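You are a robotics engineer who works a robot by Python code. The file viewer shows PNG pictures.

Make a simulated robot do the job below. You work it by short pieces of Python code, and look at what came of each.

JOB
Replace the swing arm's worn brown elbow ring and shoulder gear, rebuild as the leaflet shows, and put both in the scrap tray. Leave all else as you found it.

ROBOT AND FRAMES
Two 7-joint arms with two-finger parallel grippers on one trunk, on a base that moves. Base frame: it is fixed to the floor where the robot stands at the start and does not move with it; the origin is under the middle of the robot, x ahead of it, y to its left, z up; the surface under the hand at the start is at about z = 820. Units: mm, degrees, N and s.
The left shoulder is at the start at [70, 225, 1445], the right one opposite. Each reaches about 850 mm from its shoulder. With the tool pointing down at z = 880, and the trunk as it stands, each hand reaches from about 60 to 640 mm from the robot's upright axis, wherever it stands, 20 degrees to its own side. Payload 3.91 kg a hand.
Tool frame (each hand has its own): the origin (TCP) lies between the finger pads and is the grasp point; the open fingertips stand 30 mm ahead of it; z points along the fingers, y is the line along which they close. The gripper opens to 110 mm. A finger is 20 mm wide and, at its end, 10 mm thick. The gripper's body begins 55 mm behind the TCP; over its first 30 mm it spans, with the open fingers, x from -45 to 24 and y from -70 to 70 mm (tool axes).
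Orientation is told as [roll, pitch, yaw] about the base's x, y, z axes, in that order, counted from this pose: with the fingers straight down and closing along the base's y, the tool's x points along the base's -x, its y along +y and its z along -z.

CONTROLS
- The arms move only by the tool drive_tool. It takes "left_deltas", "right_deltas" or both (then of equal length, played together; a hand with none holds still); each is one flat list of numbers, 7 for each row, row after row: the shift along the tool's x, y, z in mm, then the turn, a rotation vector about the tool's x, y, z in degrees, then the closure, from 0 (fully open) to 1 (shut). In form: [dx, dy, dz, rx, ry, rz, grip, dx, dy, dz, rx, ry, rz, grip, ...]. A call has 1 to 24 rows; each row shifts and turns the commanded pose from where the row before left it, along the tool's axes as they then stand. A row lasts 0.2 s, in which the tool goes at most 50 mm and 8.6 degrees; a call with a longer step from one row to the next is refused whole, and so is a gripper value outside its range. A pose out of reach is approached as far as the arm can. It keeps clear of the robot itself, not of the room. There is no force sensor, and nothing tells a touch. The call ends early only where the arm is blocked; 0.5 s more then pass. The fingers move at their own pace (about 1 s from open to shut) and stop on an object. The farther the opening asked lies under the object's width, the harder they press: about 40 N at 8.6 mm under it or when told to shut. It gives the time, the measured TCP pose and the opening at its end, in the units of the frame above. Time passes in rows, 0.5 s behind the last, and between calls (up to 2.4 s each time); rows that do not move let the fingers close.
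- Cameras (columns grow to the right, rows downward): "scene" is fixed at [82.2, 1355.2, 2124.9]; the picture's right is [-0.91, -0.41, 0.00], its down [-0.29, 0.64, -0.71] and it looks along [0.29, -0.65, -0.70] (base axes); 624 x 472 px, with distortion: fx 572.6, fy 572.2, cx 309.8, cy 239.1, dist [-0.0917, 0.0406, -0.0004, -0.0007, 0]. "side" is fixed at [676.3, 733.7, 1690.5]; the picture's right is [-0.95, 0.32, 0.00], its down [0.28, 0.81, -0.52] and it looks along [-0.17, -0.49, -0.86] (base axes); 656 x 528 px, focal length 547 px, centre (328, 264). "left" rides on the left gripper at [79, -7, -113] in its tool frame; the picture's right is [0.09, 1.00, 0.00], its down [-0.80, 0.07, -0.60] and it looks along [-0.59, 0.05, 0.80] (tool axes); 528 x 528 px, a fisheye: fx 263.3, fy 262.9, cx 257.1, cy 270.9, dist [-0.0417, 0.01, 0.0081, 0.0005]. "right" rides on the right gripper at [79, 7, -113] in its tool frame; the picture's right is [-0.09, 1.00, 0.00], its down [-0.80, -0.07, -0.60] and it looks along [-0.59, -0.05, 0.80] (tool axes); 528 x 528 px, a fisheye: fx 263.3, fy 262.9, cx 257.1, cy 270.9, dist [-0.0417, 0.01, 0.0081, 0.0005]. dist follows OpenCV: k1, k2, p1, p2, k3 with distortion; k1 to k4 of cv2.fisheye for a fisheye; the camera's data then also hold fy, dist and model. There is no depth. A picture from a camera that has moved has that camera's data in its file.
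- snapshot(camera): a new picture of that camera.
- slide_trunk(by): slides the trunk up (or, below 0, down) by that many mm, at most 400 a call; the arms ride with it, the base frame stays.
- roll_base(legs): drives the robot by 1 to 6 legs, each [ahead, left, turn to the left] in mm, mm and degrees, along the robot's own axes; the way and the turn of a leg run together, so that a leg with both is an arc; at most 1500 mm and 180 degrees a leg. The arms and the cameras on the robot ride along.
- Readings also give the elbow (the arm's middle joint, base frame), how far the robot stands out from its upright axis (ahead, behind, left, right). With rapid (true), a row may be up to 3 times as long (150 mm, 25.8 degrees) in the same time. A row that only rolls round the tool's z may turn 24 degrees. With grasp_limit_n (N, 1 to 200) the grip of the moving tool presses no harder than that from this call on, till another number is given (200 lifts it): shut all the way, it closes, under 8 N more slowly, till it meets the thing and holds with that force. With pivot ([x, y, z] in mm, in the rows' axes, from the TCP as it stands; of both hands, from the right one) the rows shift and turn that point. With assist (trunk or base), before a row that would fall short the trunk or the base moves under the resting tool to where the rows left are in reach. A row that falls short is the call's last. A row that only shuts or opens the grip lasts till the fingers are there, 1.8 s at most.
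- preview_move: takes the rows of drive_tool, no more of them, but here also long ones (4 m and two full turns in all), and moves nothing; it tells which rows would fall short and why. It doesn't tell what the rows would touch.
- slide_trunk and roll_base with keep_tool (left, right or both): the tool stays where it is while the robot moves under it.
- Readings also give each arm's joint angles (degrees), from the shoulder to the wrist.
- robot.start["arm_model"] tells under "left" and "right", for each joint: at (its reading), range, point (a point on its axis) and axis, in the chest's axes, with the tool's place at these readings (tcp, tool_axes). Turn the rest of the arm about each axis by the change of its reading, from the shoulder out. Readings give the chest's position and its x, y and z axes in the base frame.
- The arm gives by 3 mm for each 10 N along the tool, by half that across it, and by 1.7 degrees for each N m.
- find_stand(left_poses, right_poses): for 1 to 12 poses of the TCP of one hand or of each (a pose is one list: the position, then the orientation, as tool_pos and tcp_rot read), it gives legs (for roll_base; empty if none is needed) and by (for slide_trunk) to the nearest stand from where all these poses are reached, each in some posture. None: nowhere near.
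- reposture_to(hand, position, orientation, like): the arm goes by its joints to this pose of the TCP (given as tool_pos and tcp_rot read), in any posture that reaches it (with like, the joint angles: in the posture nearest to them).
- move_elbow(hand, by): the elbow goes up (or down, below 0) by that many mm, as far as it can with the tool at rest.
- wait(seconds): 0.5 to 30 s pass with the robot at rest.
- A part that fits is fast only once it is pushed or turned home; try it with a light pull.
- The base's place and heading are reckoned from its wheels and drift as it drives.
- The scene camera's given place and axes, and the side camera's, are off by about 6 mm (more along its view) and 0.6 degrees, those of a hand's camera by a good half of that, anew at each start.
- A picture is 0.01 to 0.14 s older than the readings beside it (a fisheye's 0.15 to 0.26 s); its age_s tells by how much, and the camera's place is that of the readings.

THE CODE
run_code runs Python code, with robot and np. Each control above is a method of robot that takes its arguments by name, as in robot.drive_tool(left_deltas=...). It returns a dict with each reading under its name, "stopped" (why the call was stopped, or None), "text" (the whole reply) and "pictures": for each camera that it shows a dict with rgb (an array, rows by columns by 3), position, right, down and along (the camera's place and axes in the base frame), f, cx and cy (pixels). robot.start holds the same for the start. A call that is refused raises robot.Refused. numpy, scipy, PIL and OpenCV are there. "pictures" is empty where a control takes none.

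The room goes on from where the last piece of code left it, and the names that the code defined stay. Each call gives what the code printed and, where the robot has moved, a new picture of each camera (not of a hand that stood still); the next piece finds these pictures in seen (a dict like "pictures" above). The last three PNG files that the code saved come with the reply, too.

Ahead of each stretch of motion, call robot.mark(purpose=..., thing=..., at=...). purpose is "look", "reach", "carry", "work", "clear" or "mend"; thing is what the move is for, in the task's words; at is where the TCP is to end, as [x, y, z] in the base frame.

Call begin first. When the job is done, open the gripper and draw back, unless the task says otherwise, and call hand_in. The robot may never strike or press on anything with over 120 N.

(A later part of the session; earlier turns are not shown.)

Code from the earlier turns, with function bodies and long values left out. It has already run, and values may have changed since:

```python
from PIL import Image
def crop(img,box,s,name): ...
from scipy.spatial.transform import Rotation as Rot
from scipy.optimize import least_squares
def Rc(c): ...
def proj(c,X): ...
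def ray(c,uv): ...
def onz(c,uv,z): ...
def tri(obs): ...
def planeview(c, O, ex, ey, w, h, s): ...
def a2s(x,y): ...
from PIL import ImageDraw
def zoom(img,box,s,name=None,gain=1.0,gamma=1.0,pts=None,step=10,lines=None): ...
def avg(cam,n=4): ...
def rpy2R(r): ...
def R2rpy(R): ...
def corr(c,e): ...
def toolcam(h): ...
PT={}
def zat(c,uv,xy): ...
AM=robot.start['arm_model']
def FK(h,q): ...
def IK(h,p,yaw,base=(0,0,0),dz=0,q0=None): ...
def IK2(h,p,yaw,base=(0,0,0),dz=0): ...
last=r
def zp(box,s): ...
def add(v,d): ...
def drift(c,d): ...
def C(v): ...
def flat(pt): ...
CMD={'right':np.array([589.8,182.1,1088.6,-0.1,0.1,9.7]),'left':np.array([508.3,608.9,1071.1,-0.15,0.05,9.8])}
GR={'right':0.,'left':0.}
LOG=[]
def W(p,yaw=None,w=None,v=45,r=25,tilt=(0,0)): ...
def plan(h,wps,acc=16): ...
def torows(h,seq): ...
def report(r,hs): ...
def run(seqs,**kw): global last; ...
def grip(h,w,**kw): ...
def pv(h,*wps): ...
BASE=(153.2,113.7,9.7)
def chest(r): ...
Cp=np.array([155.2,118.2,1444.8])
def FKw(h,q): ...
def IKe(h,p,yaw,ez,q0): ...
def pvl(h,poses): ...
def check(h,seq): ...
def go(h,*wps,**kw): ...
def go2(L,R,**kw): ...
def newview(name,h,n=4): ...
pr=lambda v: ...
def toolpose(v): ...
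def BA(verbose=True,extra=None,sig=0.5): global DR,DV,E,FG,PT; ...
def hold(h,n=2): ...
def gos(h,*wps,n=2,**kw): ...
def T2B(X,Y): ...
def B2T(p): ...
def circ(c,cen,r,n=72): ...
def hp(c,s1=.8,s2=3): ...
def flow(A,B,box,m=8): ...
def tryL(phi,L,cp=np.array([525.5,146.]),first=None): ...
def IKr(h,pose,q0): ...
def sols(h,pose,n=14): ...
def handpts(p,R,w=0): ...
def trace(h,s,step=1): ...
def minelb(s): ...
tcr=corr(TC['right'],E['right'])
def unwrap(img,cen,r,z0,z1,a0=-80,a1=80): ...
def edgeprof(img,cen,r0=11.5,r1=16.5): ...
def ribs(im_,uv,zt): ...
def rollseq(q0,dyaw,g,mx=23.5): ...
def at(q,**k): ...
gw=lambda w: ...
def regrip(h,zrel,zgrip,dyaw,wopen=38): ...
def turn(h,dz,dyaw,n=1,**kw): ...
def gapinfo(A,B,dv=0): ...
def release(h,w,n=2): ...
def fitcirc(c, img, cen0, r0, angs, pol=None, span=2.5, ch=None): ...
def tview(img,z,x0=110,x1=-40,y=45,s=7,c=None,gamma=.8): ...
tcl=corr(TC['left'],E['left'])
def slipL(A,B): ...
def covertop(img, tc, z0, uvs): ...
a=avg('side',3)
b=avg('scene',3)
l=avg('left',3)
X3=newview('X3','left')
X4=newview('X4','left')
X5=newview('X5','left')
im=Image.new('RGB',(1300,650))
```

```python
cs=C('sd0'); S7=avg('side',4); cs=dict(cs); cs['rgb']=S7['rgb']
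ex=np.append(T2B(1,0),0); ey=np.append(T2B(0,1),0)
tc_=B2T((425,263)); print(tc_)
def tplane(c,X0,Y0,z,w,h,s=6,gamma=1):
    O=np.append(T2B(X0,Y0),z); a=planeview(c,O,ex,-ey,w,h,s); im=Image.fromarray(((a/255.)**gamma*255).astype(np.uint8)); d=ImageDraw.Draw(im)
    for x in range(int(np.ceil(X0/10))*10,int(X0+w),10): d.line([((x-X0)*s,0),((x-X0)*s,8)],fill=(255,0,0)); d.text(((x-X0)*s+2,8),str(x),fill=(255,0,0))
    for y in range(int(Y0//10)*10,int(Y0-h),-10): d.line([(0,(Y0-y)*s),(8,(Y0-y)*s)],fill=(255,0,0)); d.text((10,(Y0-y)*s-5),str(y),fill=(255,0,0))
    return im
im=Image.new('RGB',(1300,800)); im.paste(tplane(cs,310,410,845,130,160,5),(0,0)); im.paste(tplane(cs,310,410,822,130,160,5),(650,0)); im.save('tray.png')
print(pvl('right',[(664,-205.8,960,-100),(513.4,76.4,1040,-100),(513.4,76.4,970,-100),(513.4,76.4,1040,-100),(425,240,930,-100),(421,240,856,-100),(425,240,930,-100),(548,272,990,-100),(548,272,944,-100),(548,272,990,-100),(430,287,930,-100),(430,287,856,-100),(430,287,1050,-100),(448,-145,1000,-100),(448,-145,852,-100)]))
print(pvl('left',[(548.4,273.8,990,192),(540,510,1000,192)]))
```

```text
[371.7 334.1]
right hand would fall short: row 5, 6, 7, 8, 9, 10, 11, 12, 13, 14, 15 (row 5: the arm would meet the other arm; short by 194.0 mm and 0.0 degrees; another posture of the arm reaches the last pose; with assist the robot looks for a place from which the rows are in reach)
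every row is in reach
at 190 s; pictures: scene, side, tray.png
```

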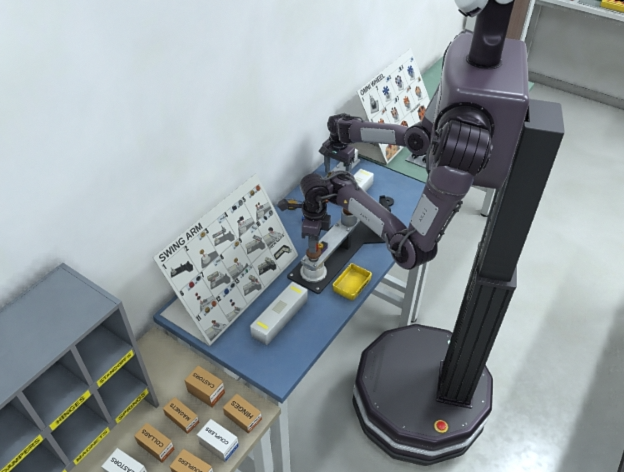

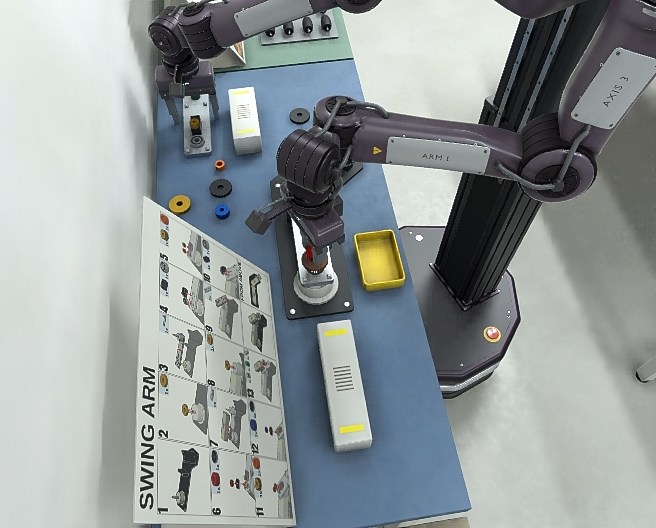

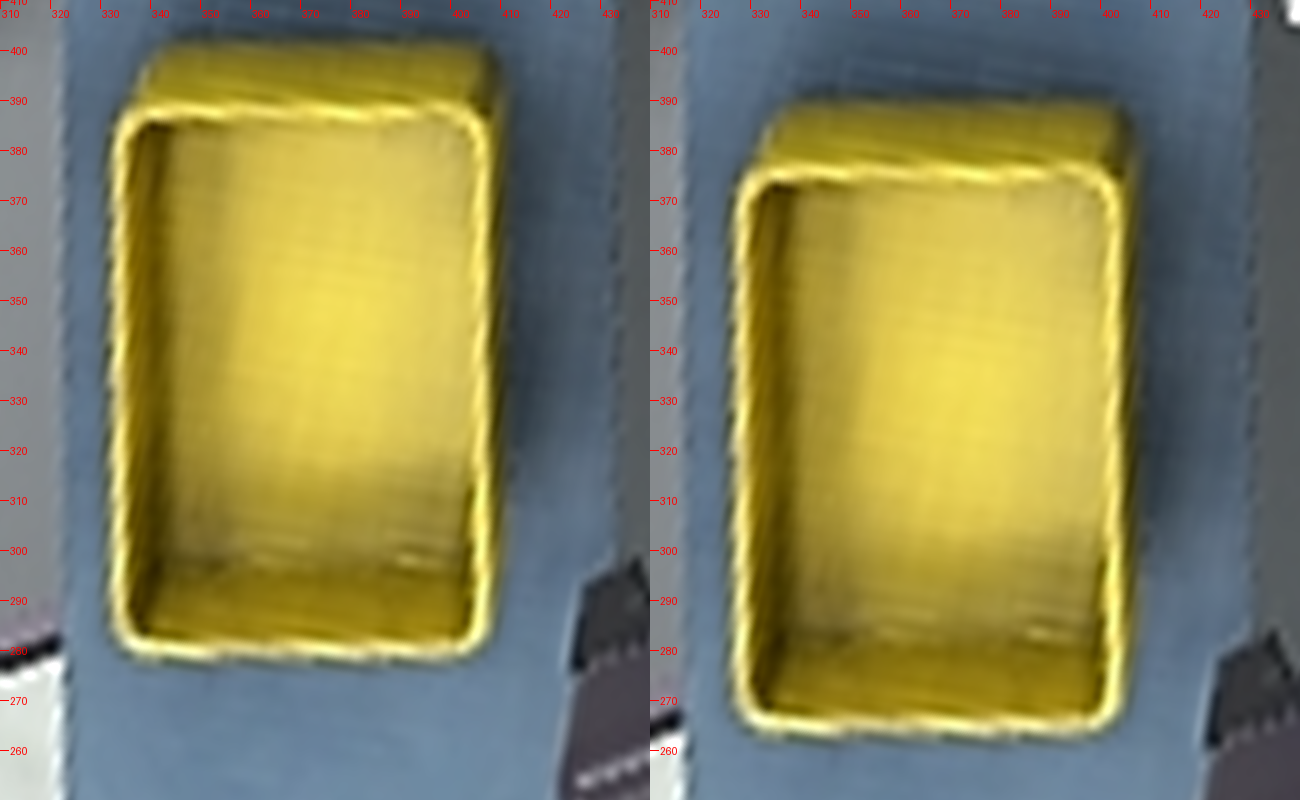

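```python
def pv2(lp,rp):
    n=max(len(lp),len(rp)); lp=lp+[lp[-1]]*(n-len(lp)); rp=rp+[rp[-1]]*(n-len(rp))
    mk=lambda h,ps:torows(h,[(np.array([p[0],p[1],p[2],0,0,p[3]] if len(p)==4 else p,float),GR[h]) for p in ps])
    return robot.preview_move(left_deltas=mk('left',lp),right_deltas=mk('right',rp))['text']
TR1=T2B(370.3,309); TR2=T2B(370.3,358); print(TR1,TR2)
rp=[(664,-205.8,960,-100),(513.4,76.4,1040,-100),(513.4,76.4,970,-100),(513.4,76.4,1040,-100),(*TR1,930,-100),(*TR1,856,-100),(*TR1,980,-100),(548,272,990,-100),(548,272,944,-100),(548,272,990,-100),(*TR2,930,-100),(*TR2,856,-100),(*TR2,1050,-100),(448,-145,1000,-100),(448,-145,852,-100)]
for lpk in [(540,510,1000),(500,560,1000),(470,600,1000)]:
    try: print(lpk,pv2([(548.4,273.8,990,192),(*lpk,192)],rp))
    except Exception as e: print(e)
```

```text
[419.2 238.5] [427.8 286.8]
(540, 510, 1000) right hand would fall short: row 8, 9, 10, 11, 12, 15 (row 8: the arm would meet the robot's body; short by 39.0 mm and 0.0 degrees; another posture of the arm reaches the last pose; with assist the robot looks for a place from which the rows are in reach)
(500, 560, 1000) right hand would fall short: row 8, 9, 10, 11, 12, 15 (row 8: the arm would meet the robot's body; short by 39.0 mm and 0.0 degrees; another posture of the arm reaches the last pose; with assist the robot looks for a place from which the rows are in reach)
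(470, 600, 1000) right hand would fall short: row 8, 9, 10, 11, 12, 15 (row 8: the arm would meet the robot's body; short by 39.0 mm and 0.0 degrees; another posture of the arm reaches the last pose; with assist the robot looks for a place from which the rows are in reach)
at 190 s; pictures: scene, side
```

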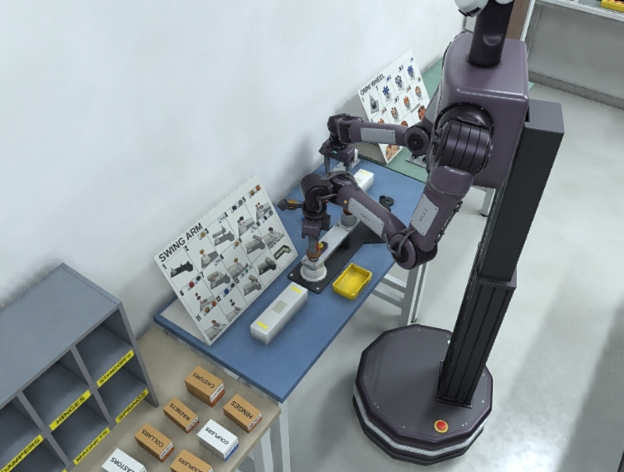

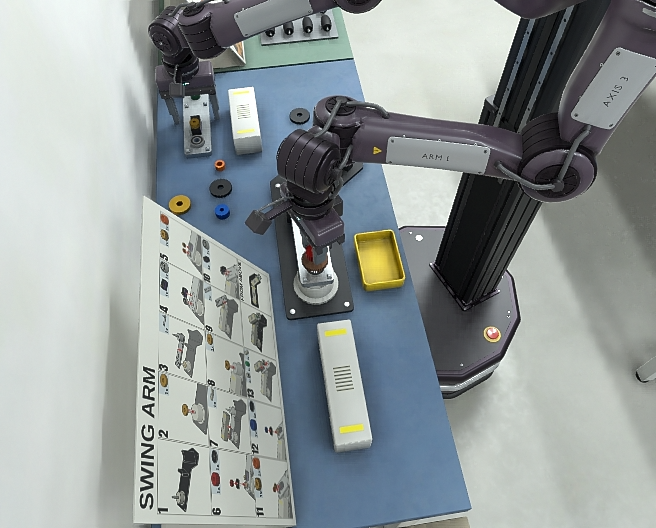

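```python
lp=[(548.4,273.8,990,192),(500,560,1000,192)]
for yw in [-160,-145,-130,-100,-70,-55,80]:
    rp=[(664,-205.8,960,-100),(513.4,76.4,1040,-100),(513.4,76.4,970,-100),(513.4,76.4,1040,-100),(*TR1,930,-100),(*TR1,856,-100),(*TR1,960,-100),(548,272,975,yw),(548,272,944,yw),(548,272,975,yw),(*TR2,960,yw),(*TR2,856,-100 if yw<0 else 80)]
    print(yw,pv2(lp,rp))
for yw in [-100,-10]:
    print(pv2(lp,[(664,-205.8,960,-100),(448,-145,950,yw),(448,-145,852,yw)]))
print(pvl('left',[(548.4,273.8,1100,192),(520,100,1100,80),(448,-145,1000,-10),(448,-145,852,-10)]))
```

```text
-160 right hand would fall short: row 8, 9, 10, 11, 12 (row 8: the arm would meet the robot's body; short by 45.0 mm and 20.0 degrees; the last pose is in reach with the trunk moved by -400.0 mm; with assist the robot looks for a place from which the rows are in reach)
-145 right hand would fall short: row 8, 9, 10, 11, 12 (row 8: the arm would meet the robot's body; short by 45.0 mm and 16.0 degrees; the last pose is in reach with the trunk moved by -400.0 mm; with assist the robot looks for a place from which the rows are in reach)
-130 right hand would fall short: row 8, 9, 10, 11, 12 (row 8: the arm would meet the robot's body; short by 55.0 mm and 13.0 degrees; the last pose is in reach with the trunk moved by -400.0 mm; with assist the robot looks for a place from which the rows are in reach)
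-100 right hand would fall short: row 8, 9, 10, 11, 12 (row 8: the arm would meet the robot's body; short by 49.0 mm and 0.0 degrees; the last pose is in reach with the trunk moved by -400.0 mm; with assist the robot looks for a place from which the rows are in reach)
-70 right hand would fall short: row 8, 9, 10, 11, 12 (row 8: the arm would meet the robot's body; short by 42.0 mm and 10.0 degrees; the last pose is in reach with the trunk moved by -400.0 mm; with assist the robot looks for a place from which the rows are in reach)
-55 right hand would fall short: row 8, 9, 10, 11, 12 (row 8: the arm would meet the robot's body; short by 40.0 mm and 14.0 degrees; the last pose is in reach with the trunk moved by -400.0 mm; with assist the robot looks for a place from which the rows are in reach)
80 right hand would fall short: row 8, 9, 10, 11, 12 (row 8: the arm would meet the robot's body; short by 45.0 mm and 59.0 degrees; another posture of the arm reaches the last pose; with assist the robot looks for a place from which the rows are in reach)
right hand would fall short: row 3 (row 3: the arm would meet the robot's body; short by 98.0 mm and 0.0 degrees; another posture of the arm reaches the last pose; with assist the robot looks for a place from which the rows are in reach)
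right hand would fall short: row 2, 3 (row 2: the arm would meet the robot's body; short by 7.0 mm and 3.0 degrees; another posture of the arm reaches the last pose; with assist the robot looks for a place from which the rows are in reach)
left hand would fall short: row 1, 2, 3, 4 (row 1: joint 6, 7 at its end (1 is at the shoulder); short by 44.0 mm and 0.0 degrees; no clear posture reaches the last pose from here; it does with the base 0.0 mm ahead and -200.0 to the left; with assist the robot looks for a place from which the rows are in reach)
at 190 s; pictures: scene, side
```

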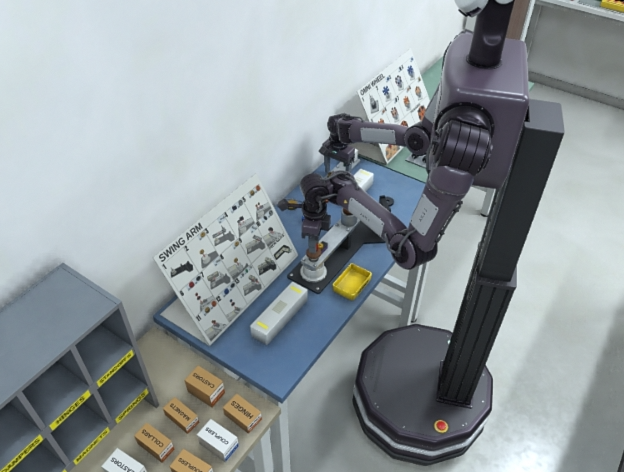

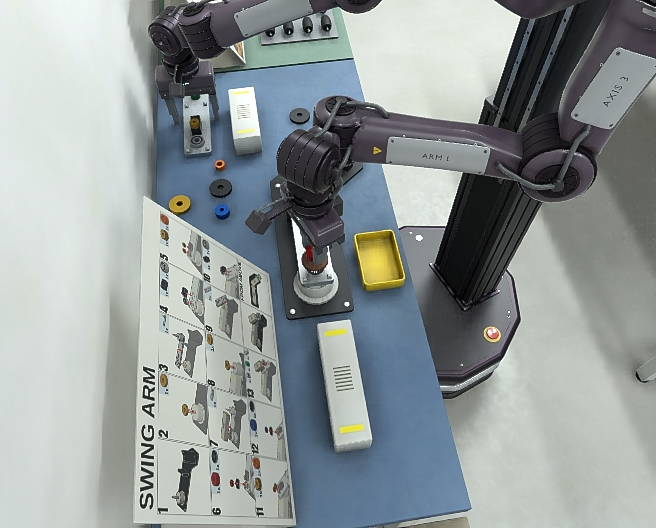

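```python
print(BASE)
for L_ in LOG:
    if L_[1]=='right' and abs(L_[2][0]-513)<3: print(L_[0],L_[2].round(),np.round(L_[5]),FKw('right',L_[5])[2][3].round()); break
def family(h,pose,q0,j=2,vals=range(-90,91,15)):
    rg=np.array(AM[h]['range']); Rt=rpy2R(pose[3:]); out=[]
    for v in vals:
        best=None
        for q00 in [q0]+[np.array(q0)+np.array([0,0,0,0,d,0,-d]) for d in (-40,40)]:
            q=np.array(q00,float); q[j]=v
            def f(q):
                a,R,pts=FKw(h,q)
                return np.concatenate([a-pose[:3],np.degrees(Rot.from_matrix(R@Rt.T).as_rotvec())*3,[(q[j]-v)]])
            s=least_squares(f,np.clip(q,rg[:,0]+.01,rg[:,1]-.01),bounds=(rg[:,0],rg[:,1]))
            if best is None or s.cost<best.cost: best=s
        if np.linalg.norm(best.fun)<1: print('  ',best.x.round(),'elbow',FKw(h,best.x)[2][3].round()); out.append(best.x)
    return out
q0=last['right_joint angles']
for P_ in [(513.4,76.4,1040,0,0,-100),(513.4,76.4,970,0,0,-100),(419,238,856,0,0,-100),(428,287,856,0,0,-100),(548,272,944,0,0,-100),(548,272,985,0,0,-100),(448,-145,852,0,0,-100)]:
    print(P_); family('right',np.array(P_,float),q0)
r_=robot.find_stand(right_poses=[[548,272,944,0,0,-100],[548,272,985,0,0,-100],[428,287,856,0,0,-100],[448,-145,852,0,0,-100]]); print(r_['text'][:300])
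```

```text
(153.2, 113.7, 9.7)
20.5 [ 510.   75. 1042.    0.    0. -146.] [  -0.   19.  -43.  118.   44. -110.  158.] [ 285. -177. 1157.]
(513.4, 76.4, 1040, 0, 0, -100)
   [   2.   19.  -45.  116.   49. -110.  109.] elbow [ 297. -175. 1158.]
   [  -8.   10.  -30.  118.   16. -107.  125.] elbow [ 241. -141. 1149.]
   [ -13.   -3.  -15.  118.  -23. -107.  146.] elbow [ 205.  -81. 1150.]
   [ -12.  -20.   -0.  115.  -61. -113.  164.] elbow [ 200.    1. 1166.]
(513.4, 76.4, 970, 0, 0, -100)
   [ -0.  13. -45. 103.  67. -99.  89.] elbow [ 279. -144. 1149.]
   [-11.   8. -30. 108.  22. -95. 119.] elbow [ 227. -135. 1149.]
   [-13.   1. -15. 108. -29. -96. 153.] elbow [ 209. -102. 1149.]
(419, 238, 856, 0, 0, -100)
   [ -8. -16. -45.  70.  51. -68. 106.] elbow [ 214.   -5. 1162.]
(428, 287, 856, 0, 0, -100)
   [ -2. -23. -45.  58.  47. -66. 112.] elbow [ 240.   33. 1174.]
(548, 272, 944, 0, 0, -100)
   [ 13. -16. -44.  67.  38. -87. 118.] elbow [ 319.   13. 1171.]
(548, 272, 985, 0, 0, -100)
   [ 14. -12. -45.  77.  21. -95. 135.] elbow [ 327.   -8. 1166.]
(448, -145, 852, 0, 0, -100)
   [-29.  29.  -0.  99. -49. -56. 168.] elbow [ 173. -257. 1207.]
   [-31.   7.  15. 100. -36. -67. 134.] elbow [ 128. -158. 1181.]
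legs: [[0.0, 150.0, 0.0]]
by: 0.0
at 190 s; pictures: scene, side
```

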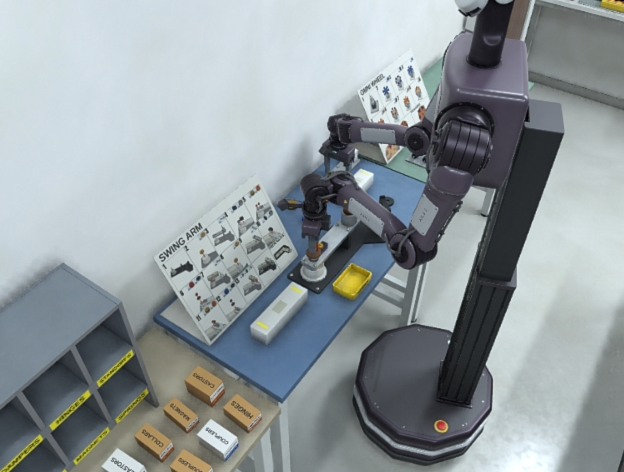

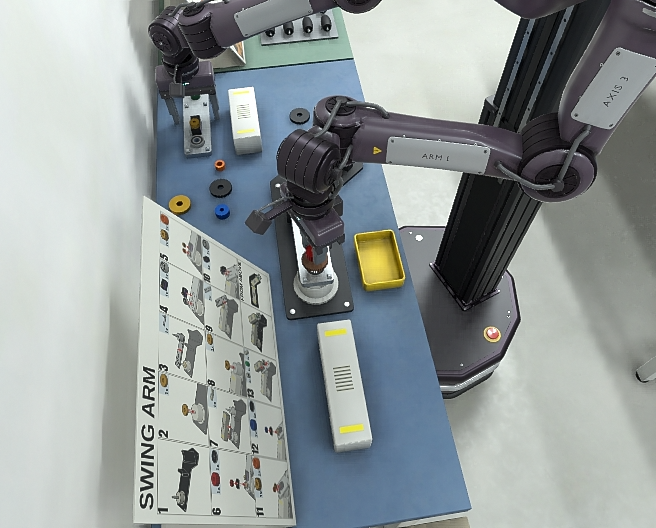

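```python
for P_ in [[548,272,944,0,0,-100],[548,272,985,0,0,-100],[548,272,944,0,0,-70],[419,238,856,0,0,-100],[428,287,856,0,0,-100],[448,-145,852,0,0,-100]]:
    r_=robot.find_stand(right_poses=[P_]); print(P_,r_['text'][:80].replace('\n',' '))
lp=[(548.4,273.8,990,192),(500,560,1000,192)]
print(pv2(lp,[(664,-205.8,960,-100),(513.4,76.4,1040,-100),(548,272,975,-100),(548,272,944,-100)]))
print(pv2(lp,[(664,-205.8,960,-100),(513.4,76.4,1040,-100),(428,287,930,-100),(428,287,856,-100)]))
for P_ in [(548,272,944,0,0,-100),(548,272,985,0,0,-100),(428,287,856,0,0,-100),(419,238,856,0,0,-100)]:
    print(P_); family('right',np.array(P_,float),np.array([13,-16,-44,67,38,-87,118.]),j=4,vals=range(-20,85,20))
```

```text
[548, 272, 944, 0, 0, -100] legs: [[0.0, 0.0, 15.0]] by: 0.0
[548, 272, 985, 0, 0, -100] legs: [[0.0, 0.0, 15.0]] by: 0.0
[548, 272, 944, 0, 0, -70] legs: [[0.0, 0.0, 15.0]] by: 0.0
[419, 238, 856, 0, 0, -100] legs: [[0.0, 75.0, 0.0]] by: 0.0
[428, 287, 856, 0, 0, -100] legs: [[75.0, 75.0, 0.0]] by: 0.0
[448, -145, 852, 0, 0, -100] legs: [] by: -100.0
right hand would fall short: row 3, 4 (row 3: the arm would meet the robot's body; short by 36.0 mm and 0.0 degrees; the last pose is in reach with the trunk moved by -300.0 mm; with assist the robot looks for a place from which the rows are in reach)
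right hand would fall short: row 4 (row 4: the arm would meet the robot's body; short by 12.0 mm and 0.0 degrees; the last pose is in reach with the trunk moved by -400.0 mm; with assist the robot looks for a place from which the rows are in reach)
(548, 272, 944, 0, 0, -100)
   [ 15. -11. -38.  70. -20. -88. 169.] elbow [ 334.  -12. 1166.]
   [ 13. -11. -41.  71.   0. -88. 152.] elbow [ 325.  -10. 1164.]
   [ 13. -13. -43.  70.  20. -88. 134.] elbow [ 321.   -1. 1166.]
   [ 13. -16. -44.  67.  40. -87. 116.] elbow [ 319.   15. 1172.]
   [ 14. -22. -41.  61.  60. -82.  95.] elbow [ 316.   44. 1184.]
(548, 272, 985, 0, 0, -100)
   [ 13. -12. -36.  77. -20. -95. 167.] elbow [ 326.   -8. 1165.]
   [ 13. -11. -41.  78.  -0. -95. 152.] elbow [ 324.  -11. 1164.]
   [ 14. -12. -45.  77.  20. -95. 136.] elbow [ 327.   -8. 1165.]
   [ 15. -13. -48.  74.  40. -95. 120.] elbow [ 332.    1. 1170.]
   [ 18. -16. -50.  69.  60. -94. 102.] elbow [ 338.   18. 1178.]
   [ 20. -22. -48.  61.  80. -91.  82.] elbow [ 341.   45. 1192.]
(428, 287, 856, 0, 0, -100)
   [  6.  -9. -56.  65.   0. -76. 166.] elbow [ 288.  -27. 1154.]
   [  2. -12. -54.  64.  20. -75. 145.] elbow [ 268.  -12. 1156.]
   [ -1. -19. -49.  60.  40. -70. 122.] elbow [ 248.   16. 1166.]
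(419, 238, 856, 0, 0, -100)
   [  0.  -0. -54.  77.   0. -77. 164.] elbow [ 268.  -74. 1145.]
   [ -3.  -4. -53.  76.  20. -76. 144.] elbow [ 249.  -59. 1147.]
   [ -6. -10. -50.  73.  40. -73. 121.] elbow [ 229.  -31. 1153.]
at 190 s; pictures: scene, side
```

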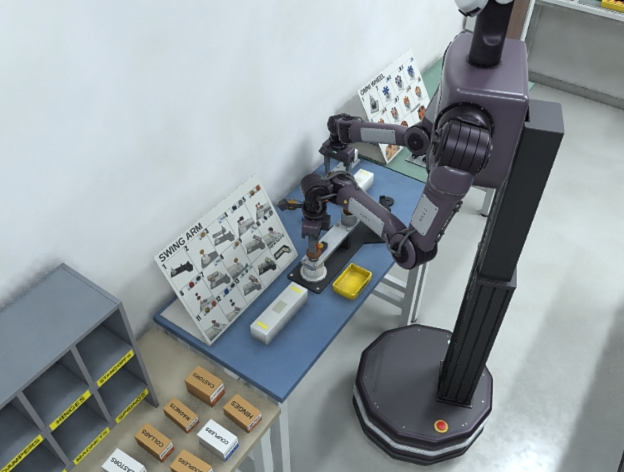

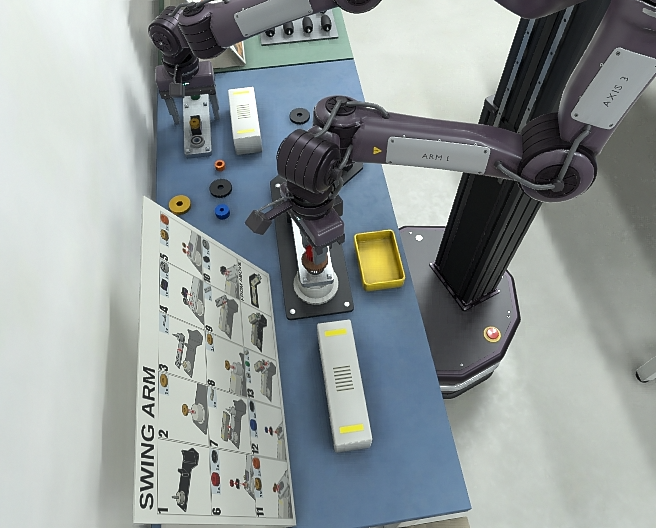

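```python
def shifted(ps,a,l):
    th=np.radians(9.7); d=np.array([a*np.cos(th)-l*np.sin(th),a*np.sin(th)+l*np.cos(th)])
    return [(p[0]-d[0],p[1]-d[1],*p[2:]) for p in ps]
def short(t): return t[:150] if 'every' not in t else 'ok'
for a_,l_ in [(0,55),(-15,65),(0,75)]:
    print('base',a_,l_)
    lp=[(548.4,273.8,990,192)]+shifted([(500,590,1000,192)],a_,l_)
    rp=[(664,-205.8,960,-100)]+shifted([(513.4,76.4,1040,-100),(513.4,76.4,970,-100),(513.4,76.4,1042,-100),(*TR1,930,-100),(*TR1,856,-100),(*TR1,960,-100),(548,272,985,-100),(548,272,940,-100),(548,272,985,-100),(*TR2,930,-100),(*TR2,856,-100),(*TR2,930,-100),(400,0,930,-100),(448,-145,900,-100),(448,-145,852,-100),(448,-145,930,-100),(420,60,960,-100),(548,272,985,-100),(548,272,940,-100)],a_,l_)
    print(' R',short(pv2(lp,rp)))
    print(' L cover',short(pvl('left',[(548.4,273.8,990,192)]+shifted([(566,467,950,0),(566,467,930,-100),(566,467,858,-100),(566,467,980,-100),(536,206,980,-100),(536,206,920,-100)],a_,l_))))
    for lo in (-213,-168,-123):
        print(' L stroke',lo,short(pvl('left',[(548.4,273.8,990,192)]+shifted([(548.4,273.8,975,192),(548.4,273.8,960,192)]+[(548.4,273.8,958,y_) for y_ in list(np.linspace(192,lo,6)[1:])+list(np.linspace(lo,192,6)[1:-2])],a_,l_))))
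    print(' R elbow',short(pvl('right',[(664,-205.8,960,-100)]+shifted([(745,12,900,-40),(745,12,852,-10),(700,20,960,-60),(513,76,1045,-100),(513,76,970,-100),(513,76,1045,-100),(664,-225,950,-100),(664,-225,852,-100),(664,-225,950,-100),(440,25,1045,-146),(440,25,976,-146),(513,76,1050,-146),(513,76,1020,-172),(513,76,1020,-80),(513,76,1020,8)],a_,l_))))
```

```text
base 0 55
 R right hand would fall short: row 17 (row 17: the arm would meet the robot's body; short by 7.0 mm and 0.0 degrees; the last pose is in reach with the 
 L cover left hand would fall short: row 2, 3, 4, 5, 6, 7 (row 2: joint 5, 7 at its end (1 is at the shoulder); short by 119.0 mm and 137.0 degrees; another po
 L stroke -213 ok
 L stroke -168 ok
 L stroke -123 ok
 R elbow ok
base -15 65
 R right hand would fall short: row 17 (row 17: the arm would meet the robot's body; short by 7.0 mm and 0.0 degrees; the last pose is in reach with the 
 L cover left hand would fall short: row 2, 3, 4, 5, 6, 7 (row 2: joint 5, 7 at its end (1 is at the shoulder); short by 117.0 mm and 137.0 degrees; another po
 L stroke -213 ok
 L stroke -168 ok
 L stroke -123 ok
 R elbow ok
base 0 75
 R right hand would fall short: row 17 (row 17: the arm would meet the robot's body; short by 17.0 mm and 0.0 degrees; the last pose is in reach with the
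 L cover left hand would fall short: row 2, 3, 4, 5, 6, 7 (row 2: joint 5, 7 at its end (1 is at the shoulder); short by 104.0 mm and 137.0 degrees; another po
 L stroke -213 ok
 L stroke -168 ok
 L stroke -123 ok
 R elbow right hand would fall short: row 16 (row 16: the arm would meet the robot's body; short by 0.0 mm and 4.0 degrees; another posture of the arm reaches
at 190 s; pictures: scene, side
```

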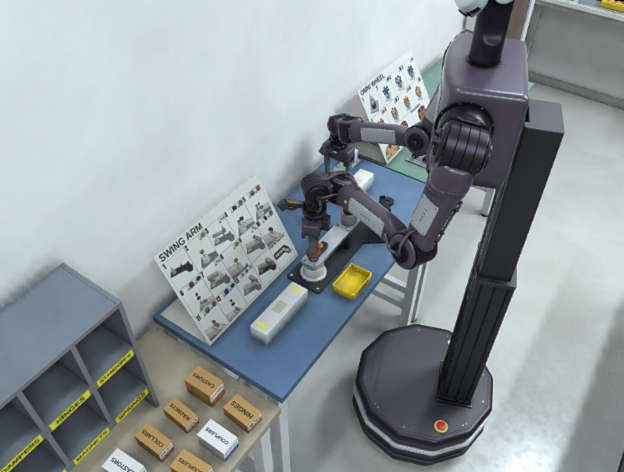

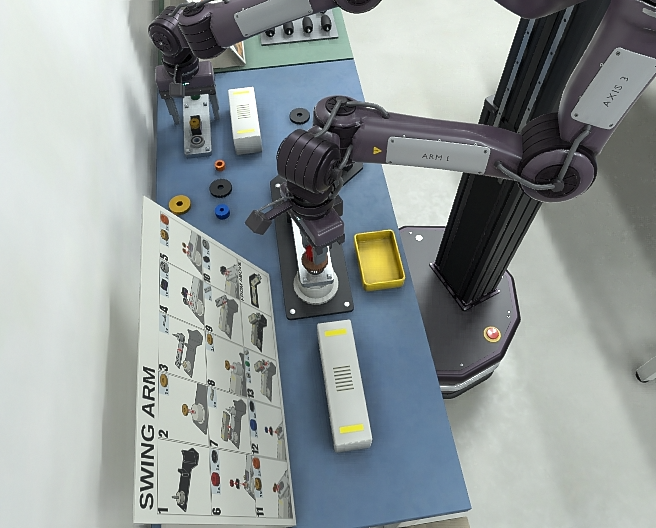

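```python
for a_,l_ in [(0,55),(-15,60),(-25,60)]:
    print('base',a_,l_)
    lp=[(548.4,273.8,990,192)]+shifted([(500,590,1000,192)],a_,l_)
    for gy in (-145,-100,-55):
        rp=[(664,-205.8,960,-100)]+shifted([(513.4,76.4,1040,-100),(513.4,76.4,970,-100),(513.4,76.4,1042,-100),(*TR1,930,-100),(*TR1,856,-100),(*TR1,960,-100),(548,272,985,-100),(548,272,940,-100),(548,272,985,-100),(*TR2,930,-100),(*TR2,856,-100),(*TR2,930,-100),(400,0,930,-100),(448,-145,900,gy),(448,-145,850,gy),(448,-145,930,gy),(420,60,960,-100),(548,272,985,-100),(548,272,940,-100)],a_,l_)
        print(' R',gy,short(pv2(lp,rp)))
    print(' L cover',short(pvl('left',[(548.4,273.8,990,192)]+shifted([(548,273,990,60),(566,467,950,-20),(566,467,930,-100),(566,467,858,-100),(566,467,980,-100),(536,206,980,-100),(536,206,920,-100)],a_,l_))))
    print(' L stroke',short(pvl('left',[(548.4,273.8,990,192)]+shifted([(548.4,273.8,975,192),(548.4,273.8,960,192)]+[(548.4,273.8,958,y_) for y_ in list(np.linspace(192,-213,6)[1:])+list(np.linspace(-213,192,6)[1:-2])],a_,l_))))
    print(' R elbow',short(pvl('right',[(664,-205.8,960,-100)]+shifted([(745,12,900,-40),(745,12,850,-10),(700,20,960,-60),(513,76,1045,-100),(513,76,970,-100),(513,76,1045,-100),(664,-225,950,-100),(664,-225,850,-100),(664,-225,950,-100),(440,25,1045,-146),(440,25,976,-146),(513,76,1055,-146),(513,76,1020,-172),(513,76,1020,-80),(513,76,1020,8)],a_,l_))))
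```

```text
base 0 55
 R -145 right hand would fall short: row 17, 18 (row 17: the arm would meet the robot's body; short by 21.0 mm and 0.0 degrees; the last pose is in reach with
 R -100 right hand would fall short: row 17 (row 17: the arm would meet the robot's body; short by 8.0 mm and 0.0 degrees; the last pose is in reach with the 
 R -55 ok
 L cover ok
 L stroke ok
 R elbow ok
base -15 60
 R -145 right hand would fall short: row 17, 18 (row 17: the arm would meet the robot's body; short by 28.0 mm and 0.0 degrees; the last pose is in reach with
 R -100 right hand would fall short: row 17 (row 17: the arm would meet the robot's body; short by 8.0 mm and 0.0 degrees; the last pose is in reach with the 
 R -55 ok
 L cover left hand would fall short: row 7 (row 7: the arm would meet the robot's body; short by 32.0 mm and 0.0 degrees; another posture of the arm reaches th
 L stroke ok
 R elbow ok
base -25 60
 R -145 right hand would fall short: row 15 (row 15: the arm would meet the robot's body; short by 75.0 mm and 22.0 degrees; the last pose is in reach with th
 R -100 right hand would fall short: row 17 (row 17: the arm would meet the robot's body; short by 24.0 mm and 0.0 degrees; the last pose is in reach with the
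 R -55 ok
 L cover left hand would fall short: row 7 (row 7: the arm would meet the robot's body; short by 42.0 mm and 0.0 degrees; another posture of the arm reaches th
 L stroke ok
 R elbow right hand would fall short: row 16 (row 16: the arm would meet the robot's body; short by 0.0 mm and 12.0 degrees; another posture of the arm reaches
at 190 s; pictures: scene, side
```

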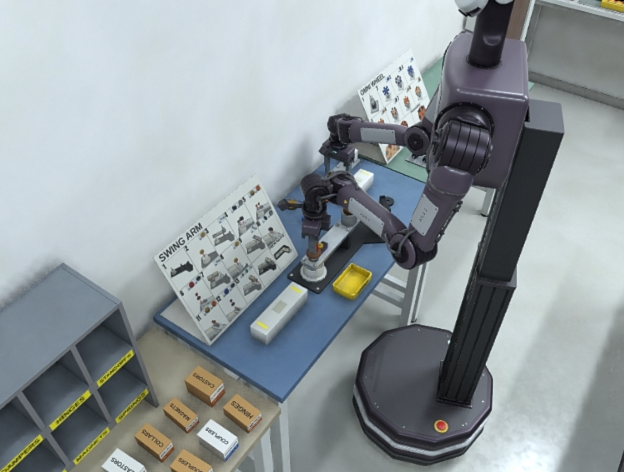

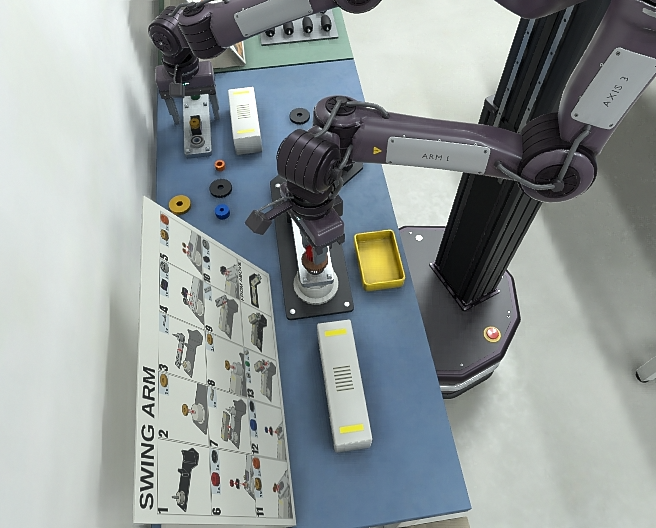

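```python
lp=[(548.4,273.8,990,192)]+shifted([(520,530,1000,192)],0,55)
rp=[(664,-205.8,960,-100)]+shifted([(513.4,76.4,1040,-100),(513.4,76.4,970,-100),(513.4,76.4,1042,-100),(*TR1,930,-100),(*TR1,856,-100),(*TR1,960,-100),(548,272,985,-100),(548,272,940,-100),(548,272,985,-100),(*TR2,930,-100),(*TR2,856,-100)],0,55)
t_=pv2(lp,rp); print(t_)
assert 'every' in t_
sl=plan('left',[W((548.4,273.8,974),v=10,r=4),W((548.4,273.8,1000),v=30,r=15),W((529,476,1000),v=45)])
sr=plan('right',[W((664,-205.8,930),w=76,v=40,r=30),W((600,-90,1035),w=58,v=48,r=50),W((522.7,22.2,1042),v=45)])
print(len(sl),len(sr))
check('left',sl); check('right',sr)
robot.mark(purpose='reach',thing='worn brown elbow ring (left hand lifts the red nut aside)',at=[513.4,76.4,1042])
r=run({'left':sl,'right':sr})
PRE=dict(r); PRECMD={h:CMD[h].copy() for h in CMD}
r=robot.roll_base(legs=[[0,55,0]]); last=r
print(r['text'])
```

```text
every row is in reach
10 11
left t 192.8 cmd [ 529.  476. 1000.    0.    0.  192.] err [ 0.7 -2.1  0.2 -0.3 -0.3 -0.3] w 24.9 q [   4.   15.  -13.   96.   65. -107.  130.] chest z 1444.7
right t 192.8 cmd [ 522.7   22.2 1042.     0.     0.  -100. ] err [-0.8  0.8 -1.6 -0.1 -0.1 -0.1] w 57.4 q [  -8.   19.  -30.  121.   40. -108.  104.] chest z 1444.7
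t: 194.4
left_tool_pos: [519.3, 531.2, 1000.0]
left_tcp_rot: [0.0, -0.1, -167.8]
left_grip_width: 24.9
left_joint angles: [3.9, 14.6, -12.7, 96.5, 65.2, -106.5, 130.3]
left_elbow: [197.9, 478.4, 1155.9]
right_tool_pos: [513.6, 77.8, 1041.4]
right_tcp_rot: [-0.1, -0.2, -100.1]
right_grip_width: 57.4
right_joint angles: [-7.8, 18.6, -30.2, 120.8, 40.0, -108.5, 104.5]
right_elbow: [240.6, -129.7, 1157.9]
trunk travel left (down, up): [-940.0, 0.0]
robot x, y, heading: [137.0, 169.5, 9.9]
stands out: [537.0, 265.0, 364.0, 380.0]
chest position: [144.3, 172.9, 1444.1]
chest axes: [[0.9855, 0.1696, -0.0027], [-0.1696, 0.9855, -0.0024], [0.0022, 0.0028, 1.0]]
at 194 s; pictures: scene, right, left, side
```

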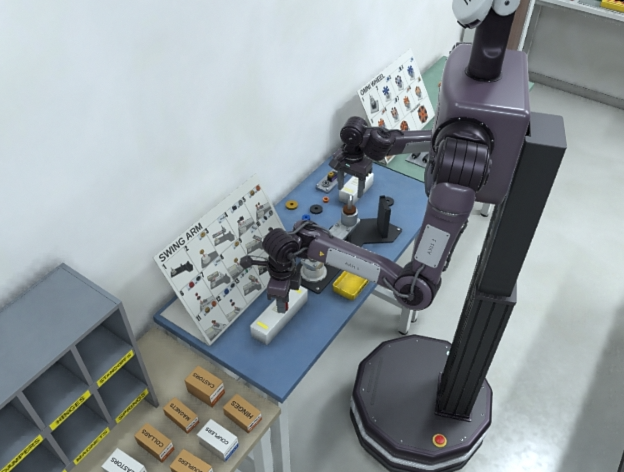

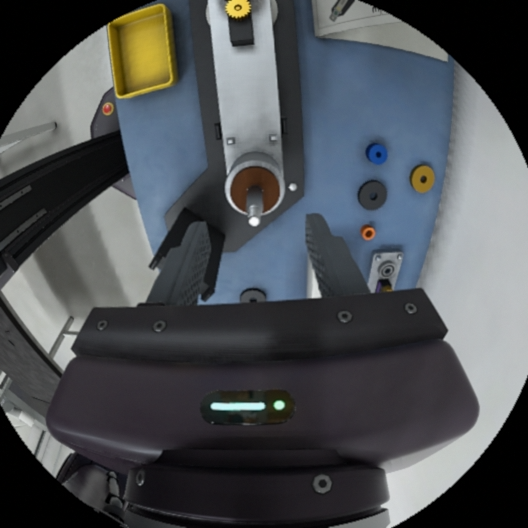

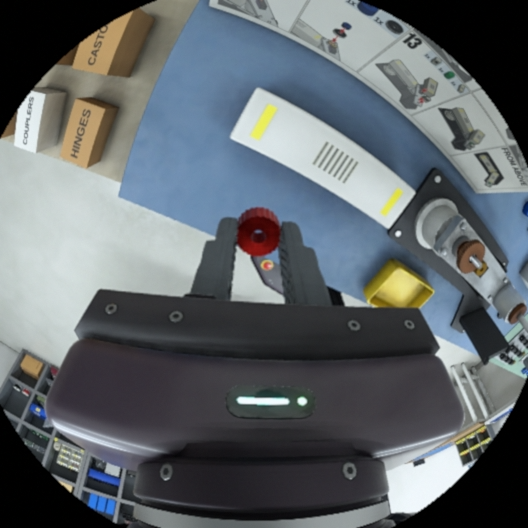

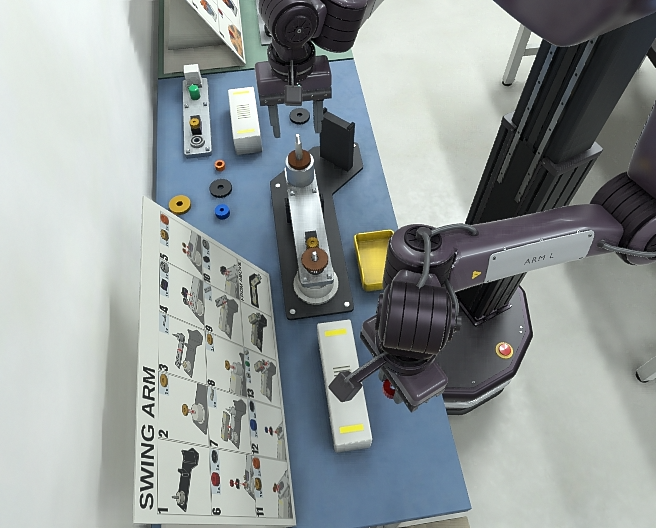

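```python
print(PRE['chest position'],PRE['left_tool_pos'],PRE['right_tool_pos'],PRE['robot x, y, heading'])
dB=np.array([-9.5,55.3,0])
for h in CMD: CMD[h][:3]=PRECMD[h][:3]+dB
Cp=Cp+dB; print(CMD,Cp)
Y0=newview('Y0','right')
print(tcr['position'],tcl['position'])
im=Image.new('RGB',(1400,900)); 
im.paste(tview(Y0,1041-944.5,x0=50,x1=-50,y=45,s=7),(0,0)); im.paste(zoom(Y0,(215,140,295,240),9),(640,0)); im.save('y0.png')
for z_ in (95,96.5,98):
    print(z_,fitcirc(tcr,Y0,(0,0,z_),21,list(range(-150,151,10))),fitcirc(tcr,Y0,(0,0,z_+8),25,list(range(-120,121,10))))
```

```text
[153.9, 116.4, 1444.7] [529.7, 473.9, 1000.2] [521.9, 23.0, 1040.4] [153.1, 113.6, 9.7]
{'right': array([ 513.2,   77.5, 1042. ,    0. ,    0. , -100. ]), 'left': array([ 519.5,  531.3, 1000. ,    0. ,    0. ,  192. ])} [ 145.7  173.5 1444.8]
Y0 cam in cmd frame [-1.2 -0.   0.9] [0.3 0.2 0. ]
[  74.     5.9 -109. ] [  76.    -6.8 -111.5]
95 (array([ 1.8, -0.4, 95. ]), np.float64(21.2), 0.36) (array([ -1.3,  -0.9, 103. ]), np.float64(24.56), 0.82)
96.5 (array([ 1.3, -0.6, 96.5]), np.float64(21.48), 0.34) (array([ -1.5,  -0.6, 104.5]), np.float64(24.46), 0.92)
98 (array([ 1.7, -1.1, 98. ]), np.float64(20.87), 0.22) (array([ -1.8,  -0.2, 106. ]), np.float64(24.86), 0.98)
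at 194 s; pictures: y0.png
```

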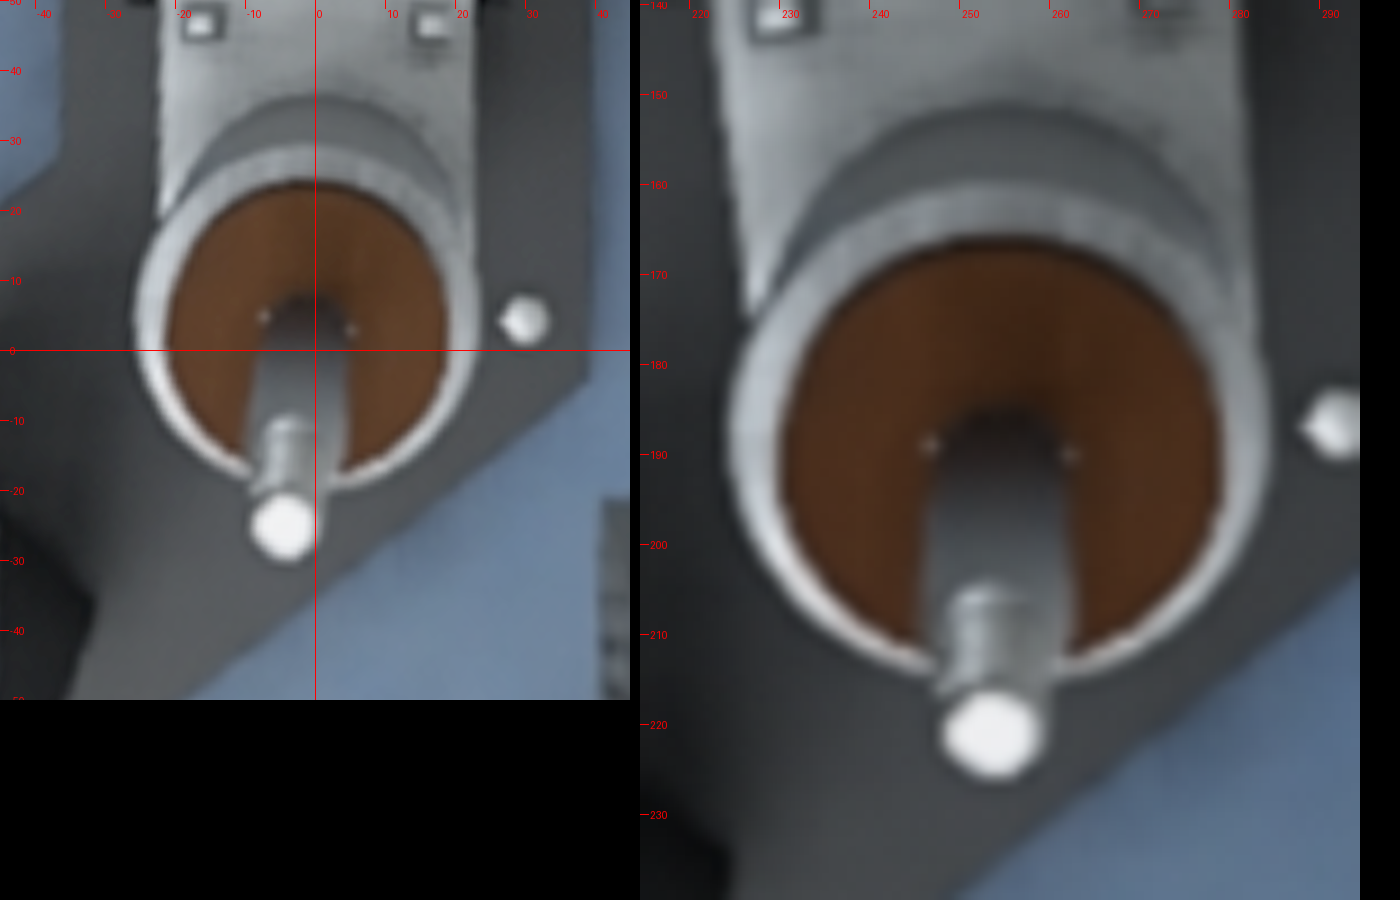

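```python
print({k:np.round(v,1) for k,v in PT.items()})
for z_ in (39,41,43): print(z_,onz(tcr,(253.8,221.1),z_))
def tool2w(h,pt,q=None):
    q=CMD[h] if q is None else q; return q[:3]+rpy2R(q[3:])@np.array(pt,float)
def w2tool(h,P,q=None):
    q=CMD[h] if q is None else q; return (np.atleast_2d(np.array(P,float))-q[:3])@rpy2R(q[3:])
pts_=[v for k,v in PT.items() if 300<v[0]<800 and -300<v[1]<600 and v[2]<850]
pts_+= [(670.7,57.1,833.5),(659.6,-4.9,827.5),(647.5,-60.6,832),(744.9,12,828),(448.4,-144.8,827),(513,76,1000)]
uv_=proj(tcr,w2tool('right',pts_,at(CMD['right'],z=1041)))
zoom(Y0,(90,0,460,320),3.5,'y0.png',pts=uv_,step=20);
```

```text
{'screwA': array([508.6, 327.8, 829.3]), 'screwB': array([603.5, 310.6, 829.3]), 'screwD': array([368.3, -18.3, 829.3]), 'us_n': array([532. , 283.8, 940.6]), 'us_f': array([567.1, 277.9, 940.6]), 'ue_n': array([504.3, 130.2, 940.6]), 'ue_f': array([538.9, 124. , 940.6]), 'uv1': array([519. , 187.1, 940.6]), 'uv2': array([526. , 226.3, 940.6]), 'uv3': array([551.9, 221.5, 940.6]), 'uv4': array([544.5, 182.3, 940.6]), 'ft_f': array([ 438.9,    3. , 1006.1]), 'ft_n': array([ 418.4,   31.4, 1006.1]), 'fe_f': array([ 533.1,   67.8, 1006.1]), 'fe_n': array([ 513. ,   96.8, 1006.1]), 'fv1': array([ 468.4,   28.5, 1006.1]), 'fv2': array([ 453.4,   50.3, 1006.1]), 'fv3': array([ 498.2,   49.1, 1006.1]), 'b1': array([382.2, -33.6, 999.3]), 'b2': array([364.9,  -8.1, 999.3]), 'b3': array([345. , -22.1, 999.3]), 'b4': array([361.6, -47.7, 999.3]), 'green': array([395.9,  -5.1, 980.7]), 'ring': array([745.1,  12. , 828. ]), 'inner': array([452.5,  85.9, 822.5]), 'uv1n': array([519.1, 188.3, 940.6]), 'uv2n': array([525.5, 224.2, 940.6]), 'uv3n': array([551.8, 219.5, 940.5]), 'uv4n': array([545. , 183.6, 940.7]), 'gear': array([ 448.5, -144.8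,  826.8]), 'fc1': array([ 551.1,   70.4, 1006.8]), 'fc2': array([ 519.8,  113.9, 1004.8]), 'uc1': array([580. , 295.7, 939.8]), 'uc2': array([525.8, 305.9, 939.7]), 'screwC': array([549.8,  32.4, 829.3]), 'fv4': array([ 483. ,   70.9, 1006.1]), 'tr1': array([449.2, 206.3, 847.3]), 'tr2': array([379.5, 219.5, 845.4]), 'tr3': array([398.8, 319.9, 846. ]), 'tr4': array([467.7, 308.4, 845.2]), 'epost': array([512. ,  74.8, 998.5]), 'epin': array([486.2,  56.6, 985.2])}
39 [ 2.6 -1.4 39. ]
41 [ 1.6 -1.5 41. ]
43 [ 0.6 -1.6 43. ]
at 194 s; pictures: y0.png
```

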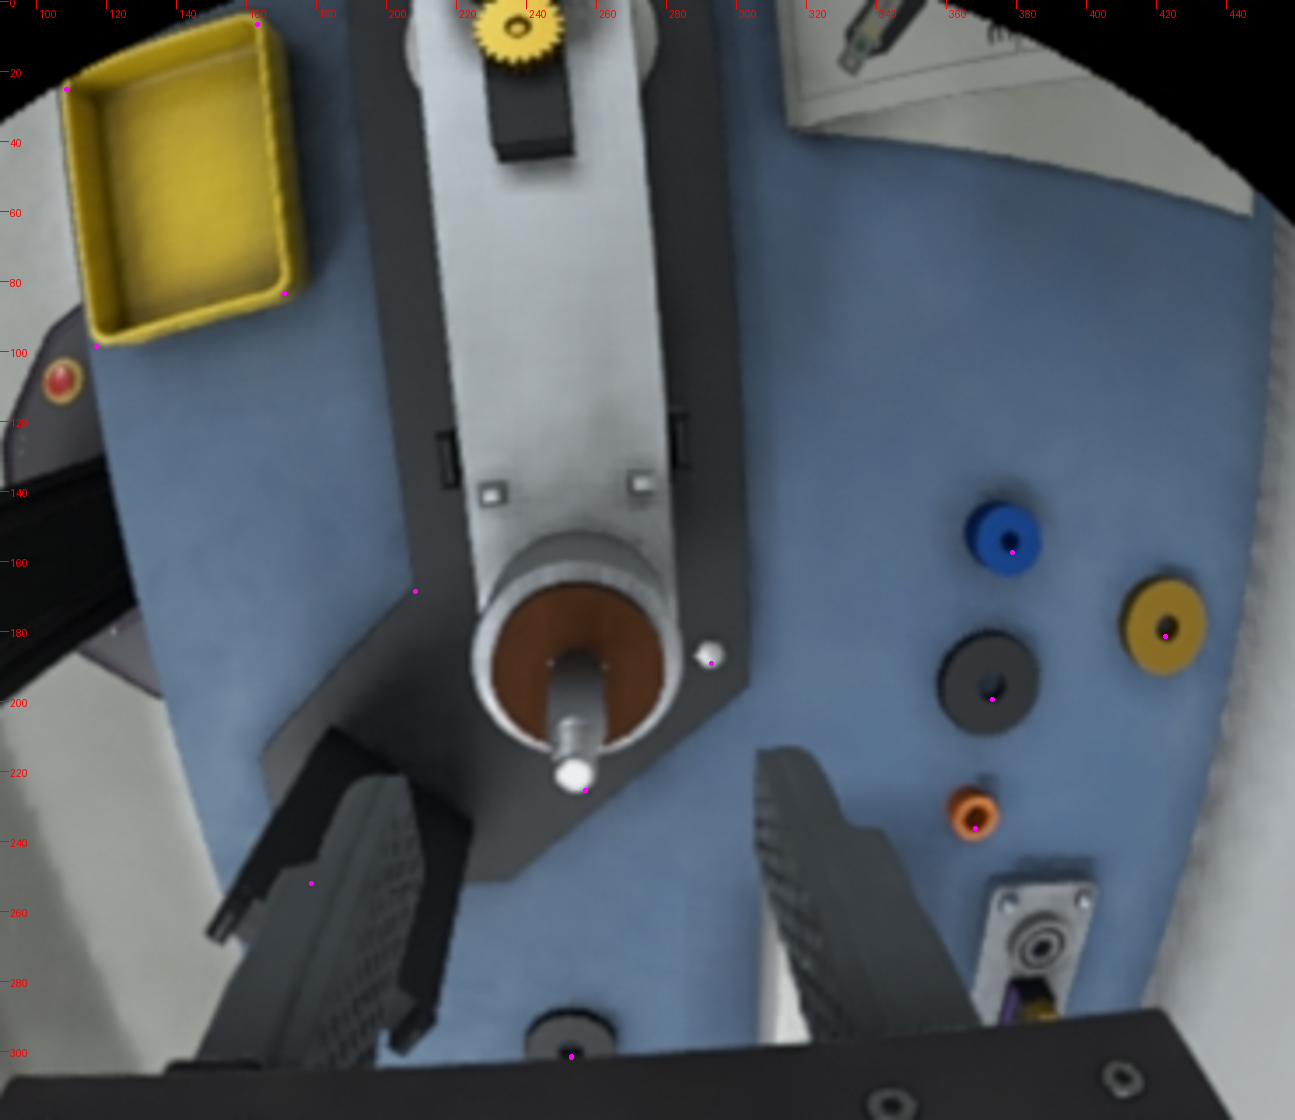

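```python
OFF=np.array([-0.8,3.1]); EP2=np.array([512.2,79.3])
robot.mark(purpose='reach',thing='worn brown elbow ring',at=[*EP2,970.5])
gos('right',W((*EP2,1000),w=56,v=35,r=10),W((*EP2,970.5),v=20),n=1)
Y1=newview('Y1','right')
im=Image.new('RGB',(1500,900)); 
im.paste(tview(Y1,969.5-944.5,x0=50,x1=-50,y=45,s=7),(0,0)); im.paste(zoom(Y1,(195,160,320,285),7),(630,0)); im.save('y1.png')
for z_ in (23.5,25,26.5):
    print(z_,fitcirc(tcr,Y1,(0,0,z_),21,list(range(50,161,6))+list(range(-160,-49,6)),span=2),fitcirc(tcr,Y1,(0,0,z_+8),25,list(range(-55,56,5)),span=2),fitcirc(tcr,Y1,(0,0,z_+8),21,list(range(-55,56,5)),span=2))
```

```text
right t 196.0 cmd [ 512.2   79.3  970.5    0.     0.  -100. ] err [-0.9 -3.1 -3.1 -0.2 -0.2 -0.1] w 55.7 q [-12.  11. -27. 110.  41. -96.  97.] chest z 1445.4
Y1 cam in cmd frame [-3.1 -0.9  2. ] [0.4 0.3 0.2]
23.5 (array([ 0.8,  0.6, 23.5]), np.float64(21.25), 0.41) (array([ 0.4,  1. , 31.5]), np.float64(24.78), 0.13) (array([ 0.5,  1.2, 31.5]), np.float64(20.27), 0.07)
25 (array([-0.5,  1.1, 25. ]), np.float64(20.93), 0.31) (array([ 1.3,  0.4, 33. ]), np.float64(23.43), 0.12) (array([-0.2,  1.1, 33. ]), np.float64(20.37), 0.11)
26.5 (array([-1. ,  0.8, 26.5]), np.float64(21.28), 0.31) (array([-0.4,  0.4, 34.5]), np.float64(24.61), 0.12) (array([-1.3,  0.9, 34.5]), np.float64(20.95), 0.06)
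at 196 s; pictures: scene, right, side, y1.png
```

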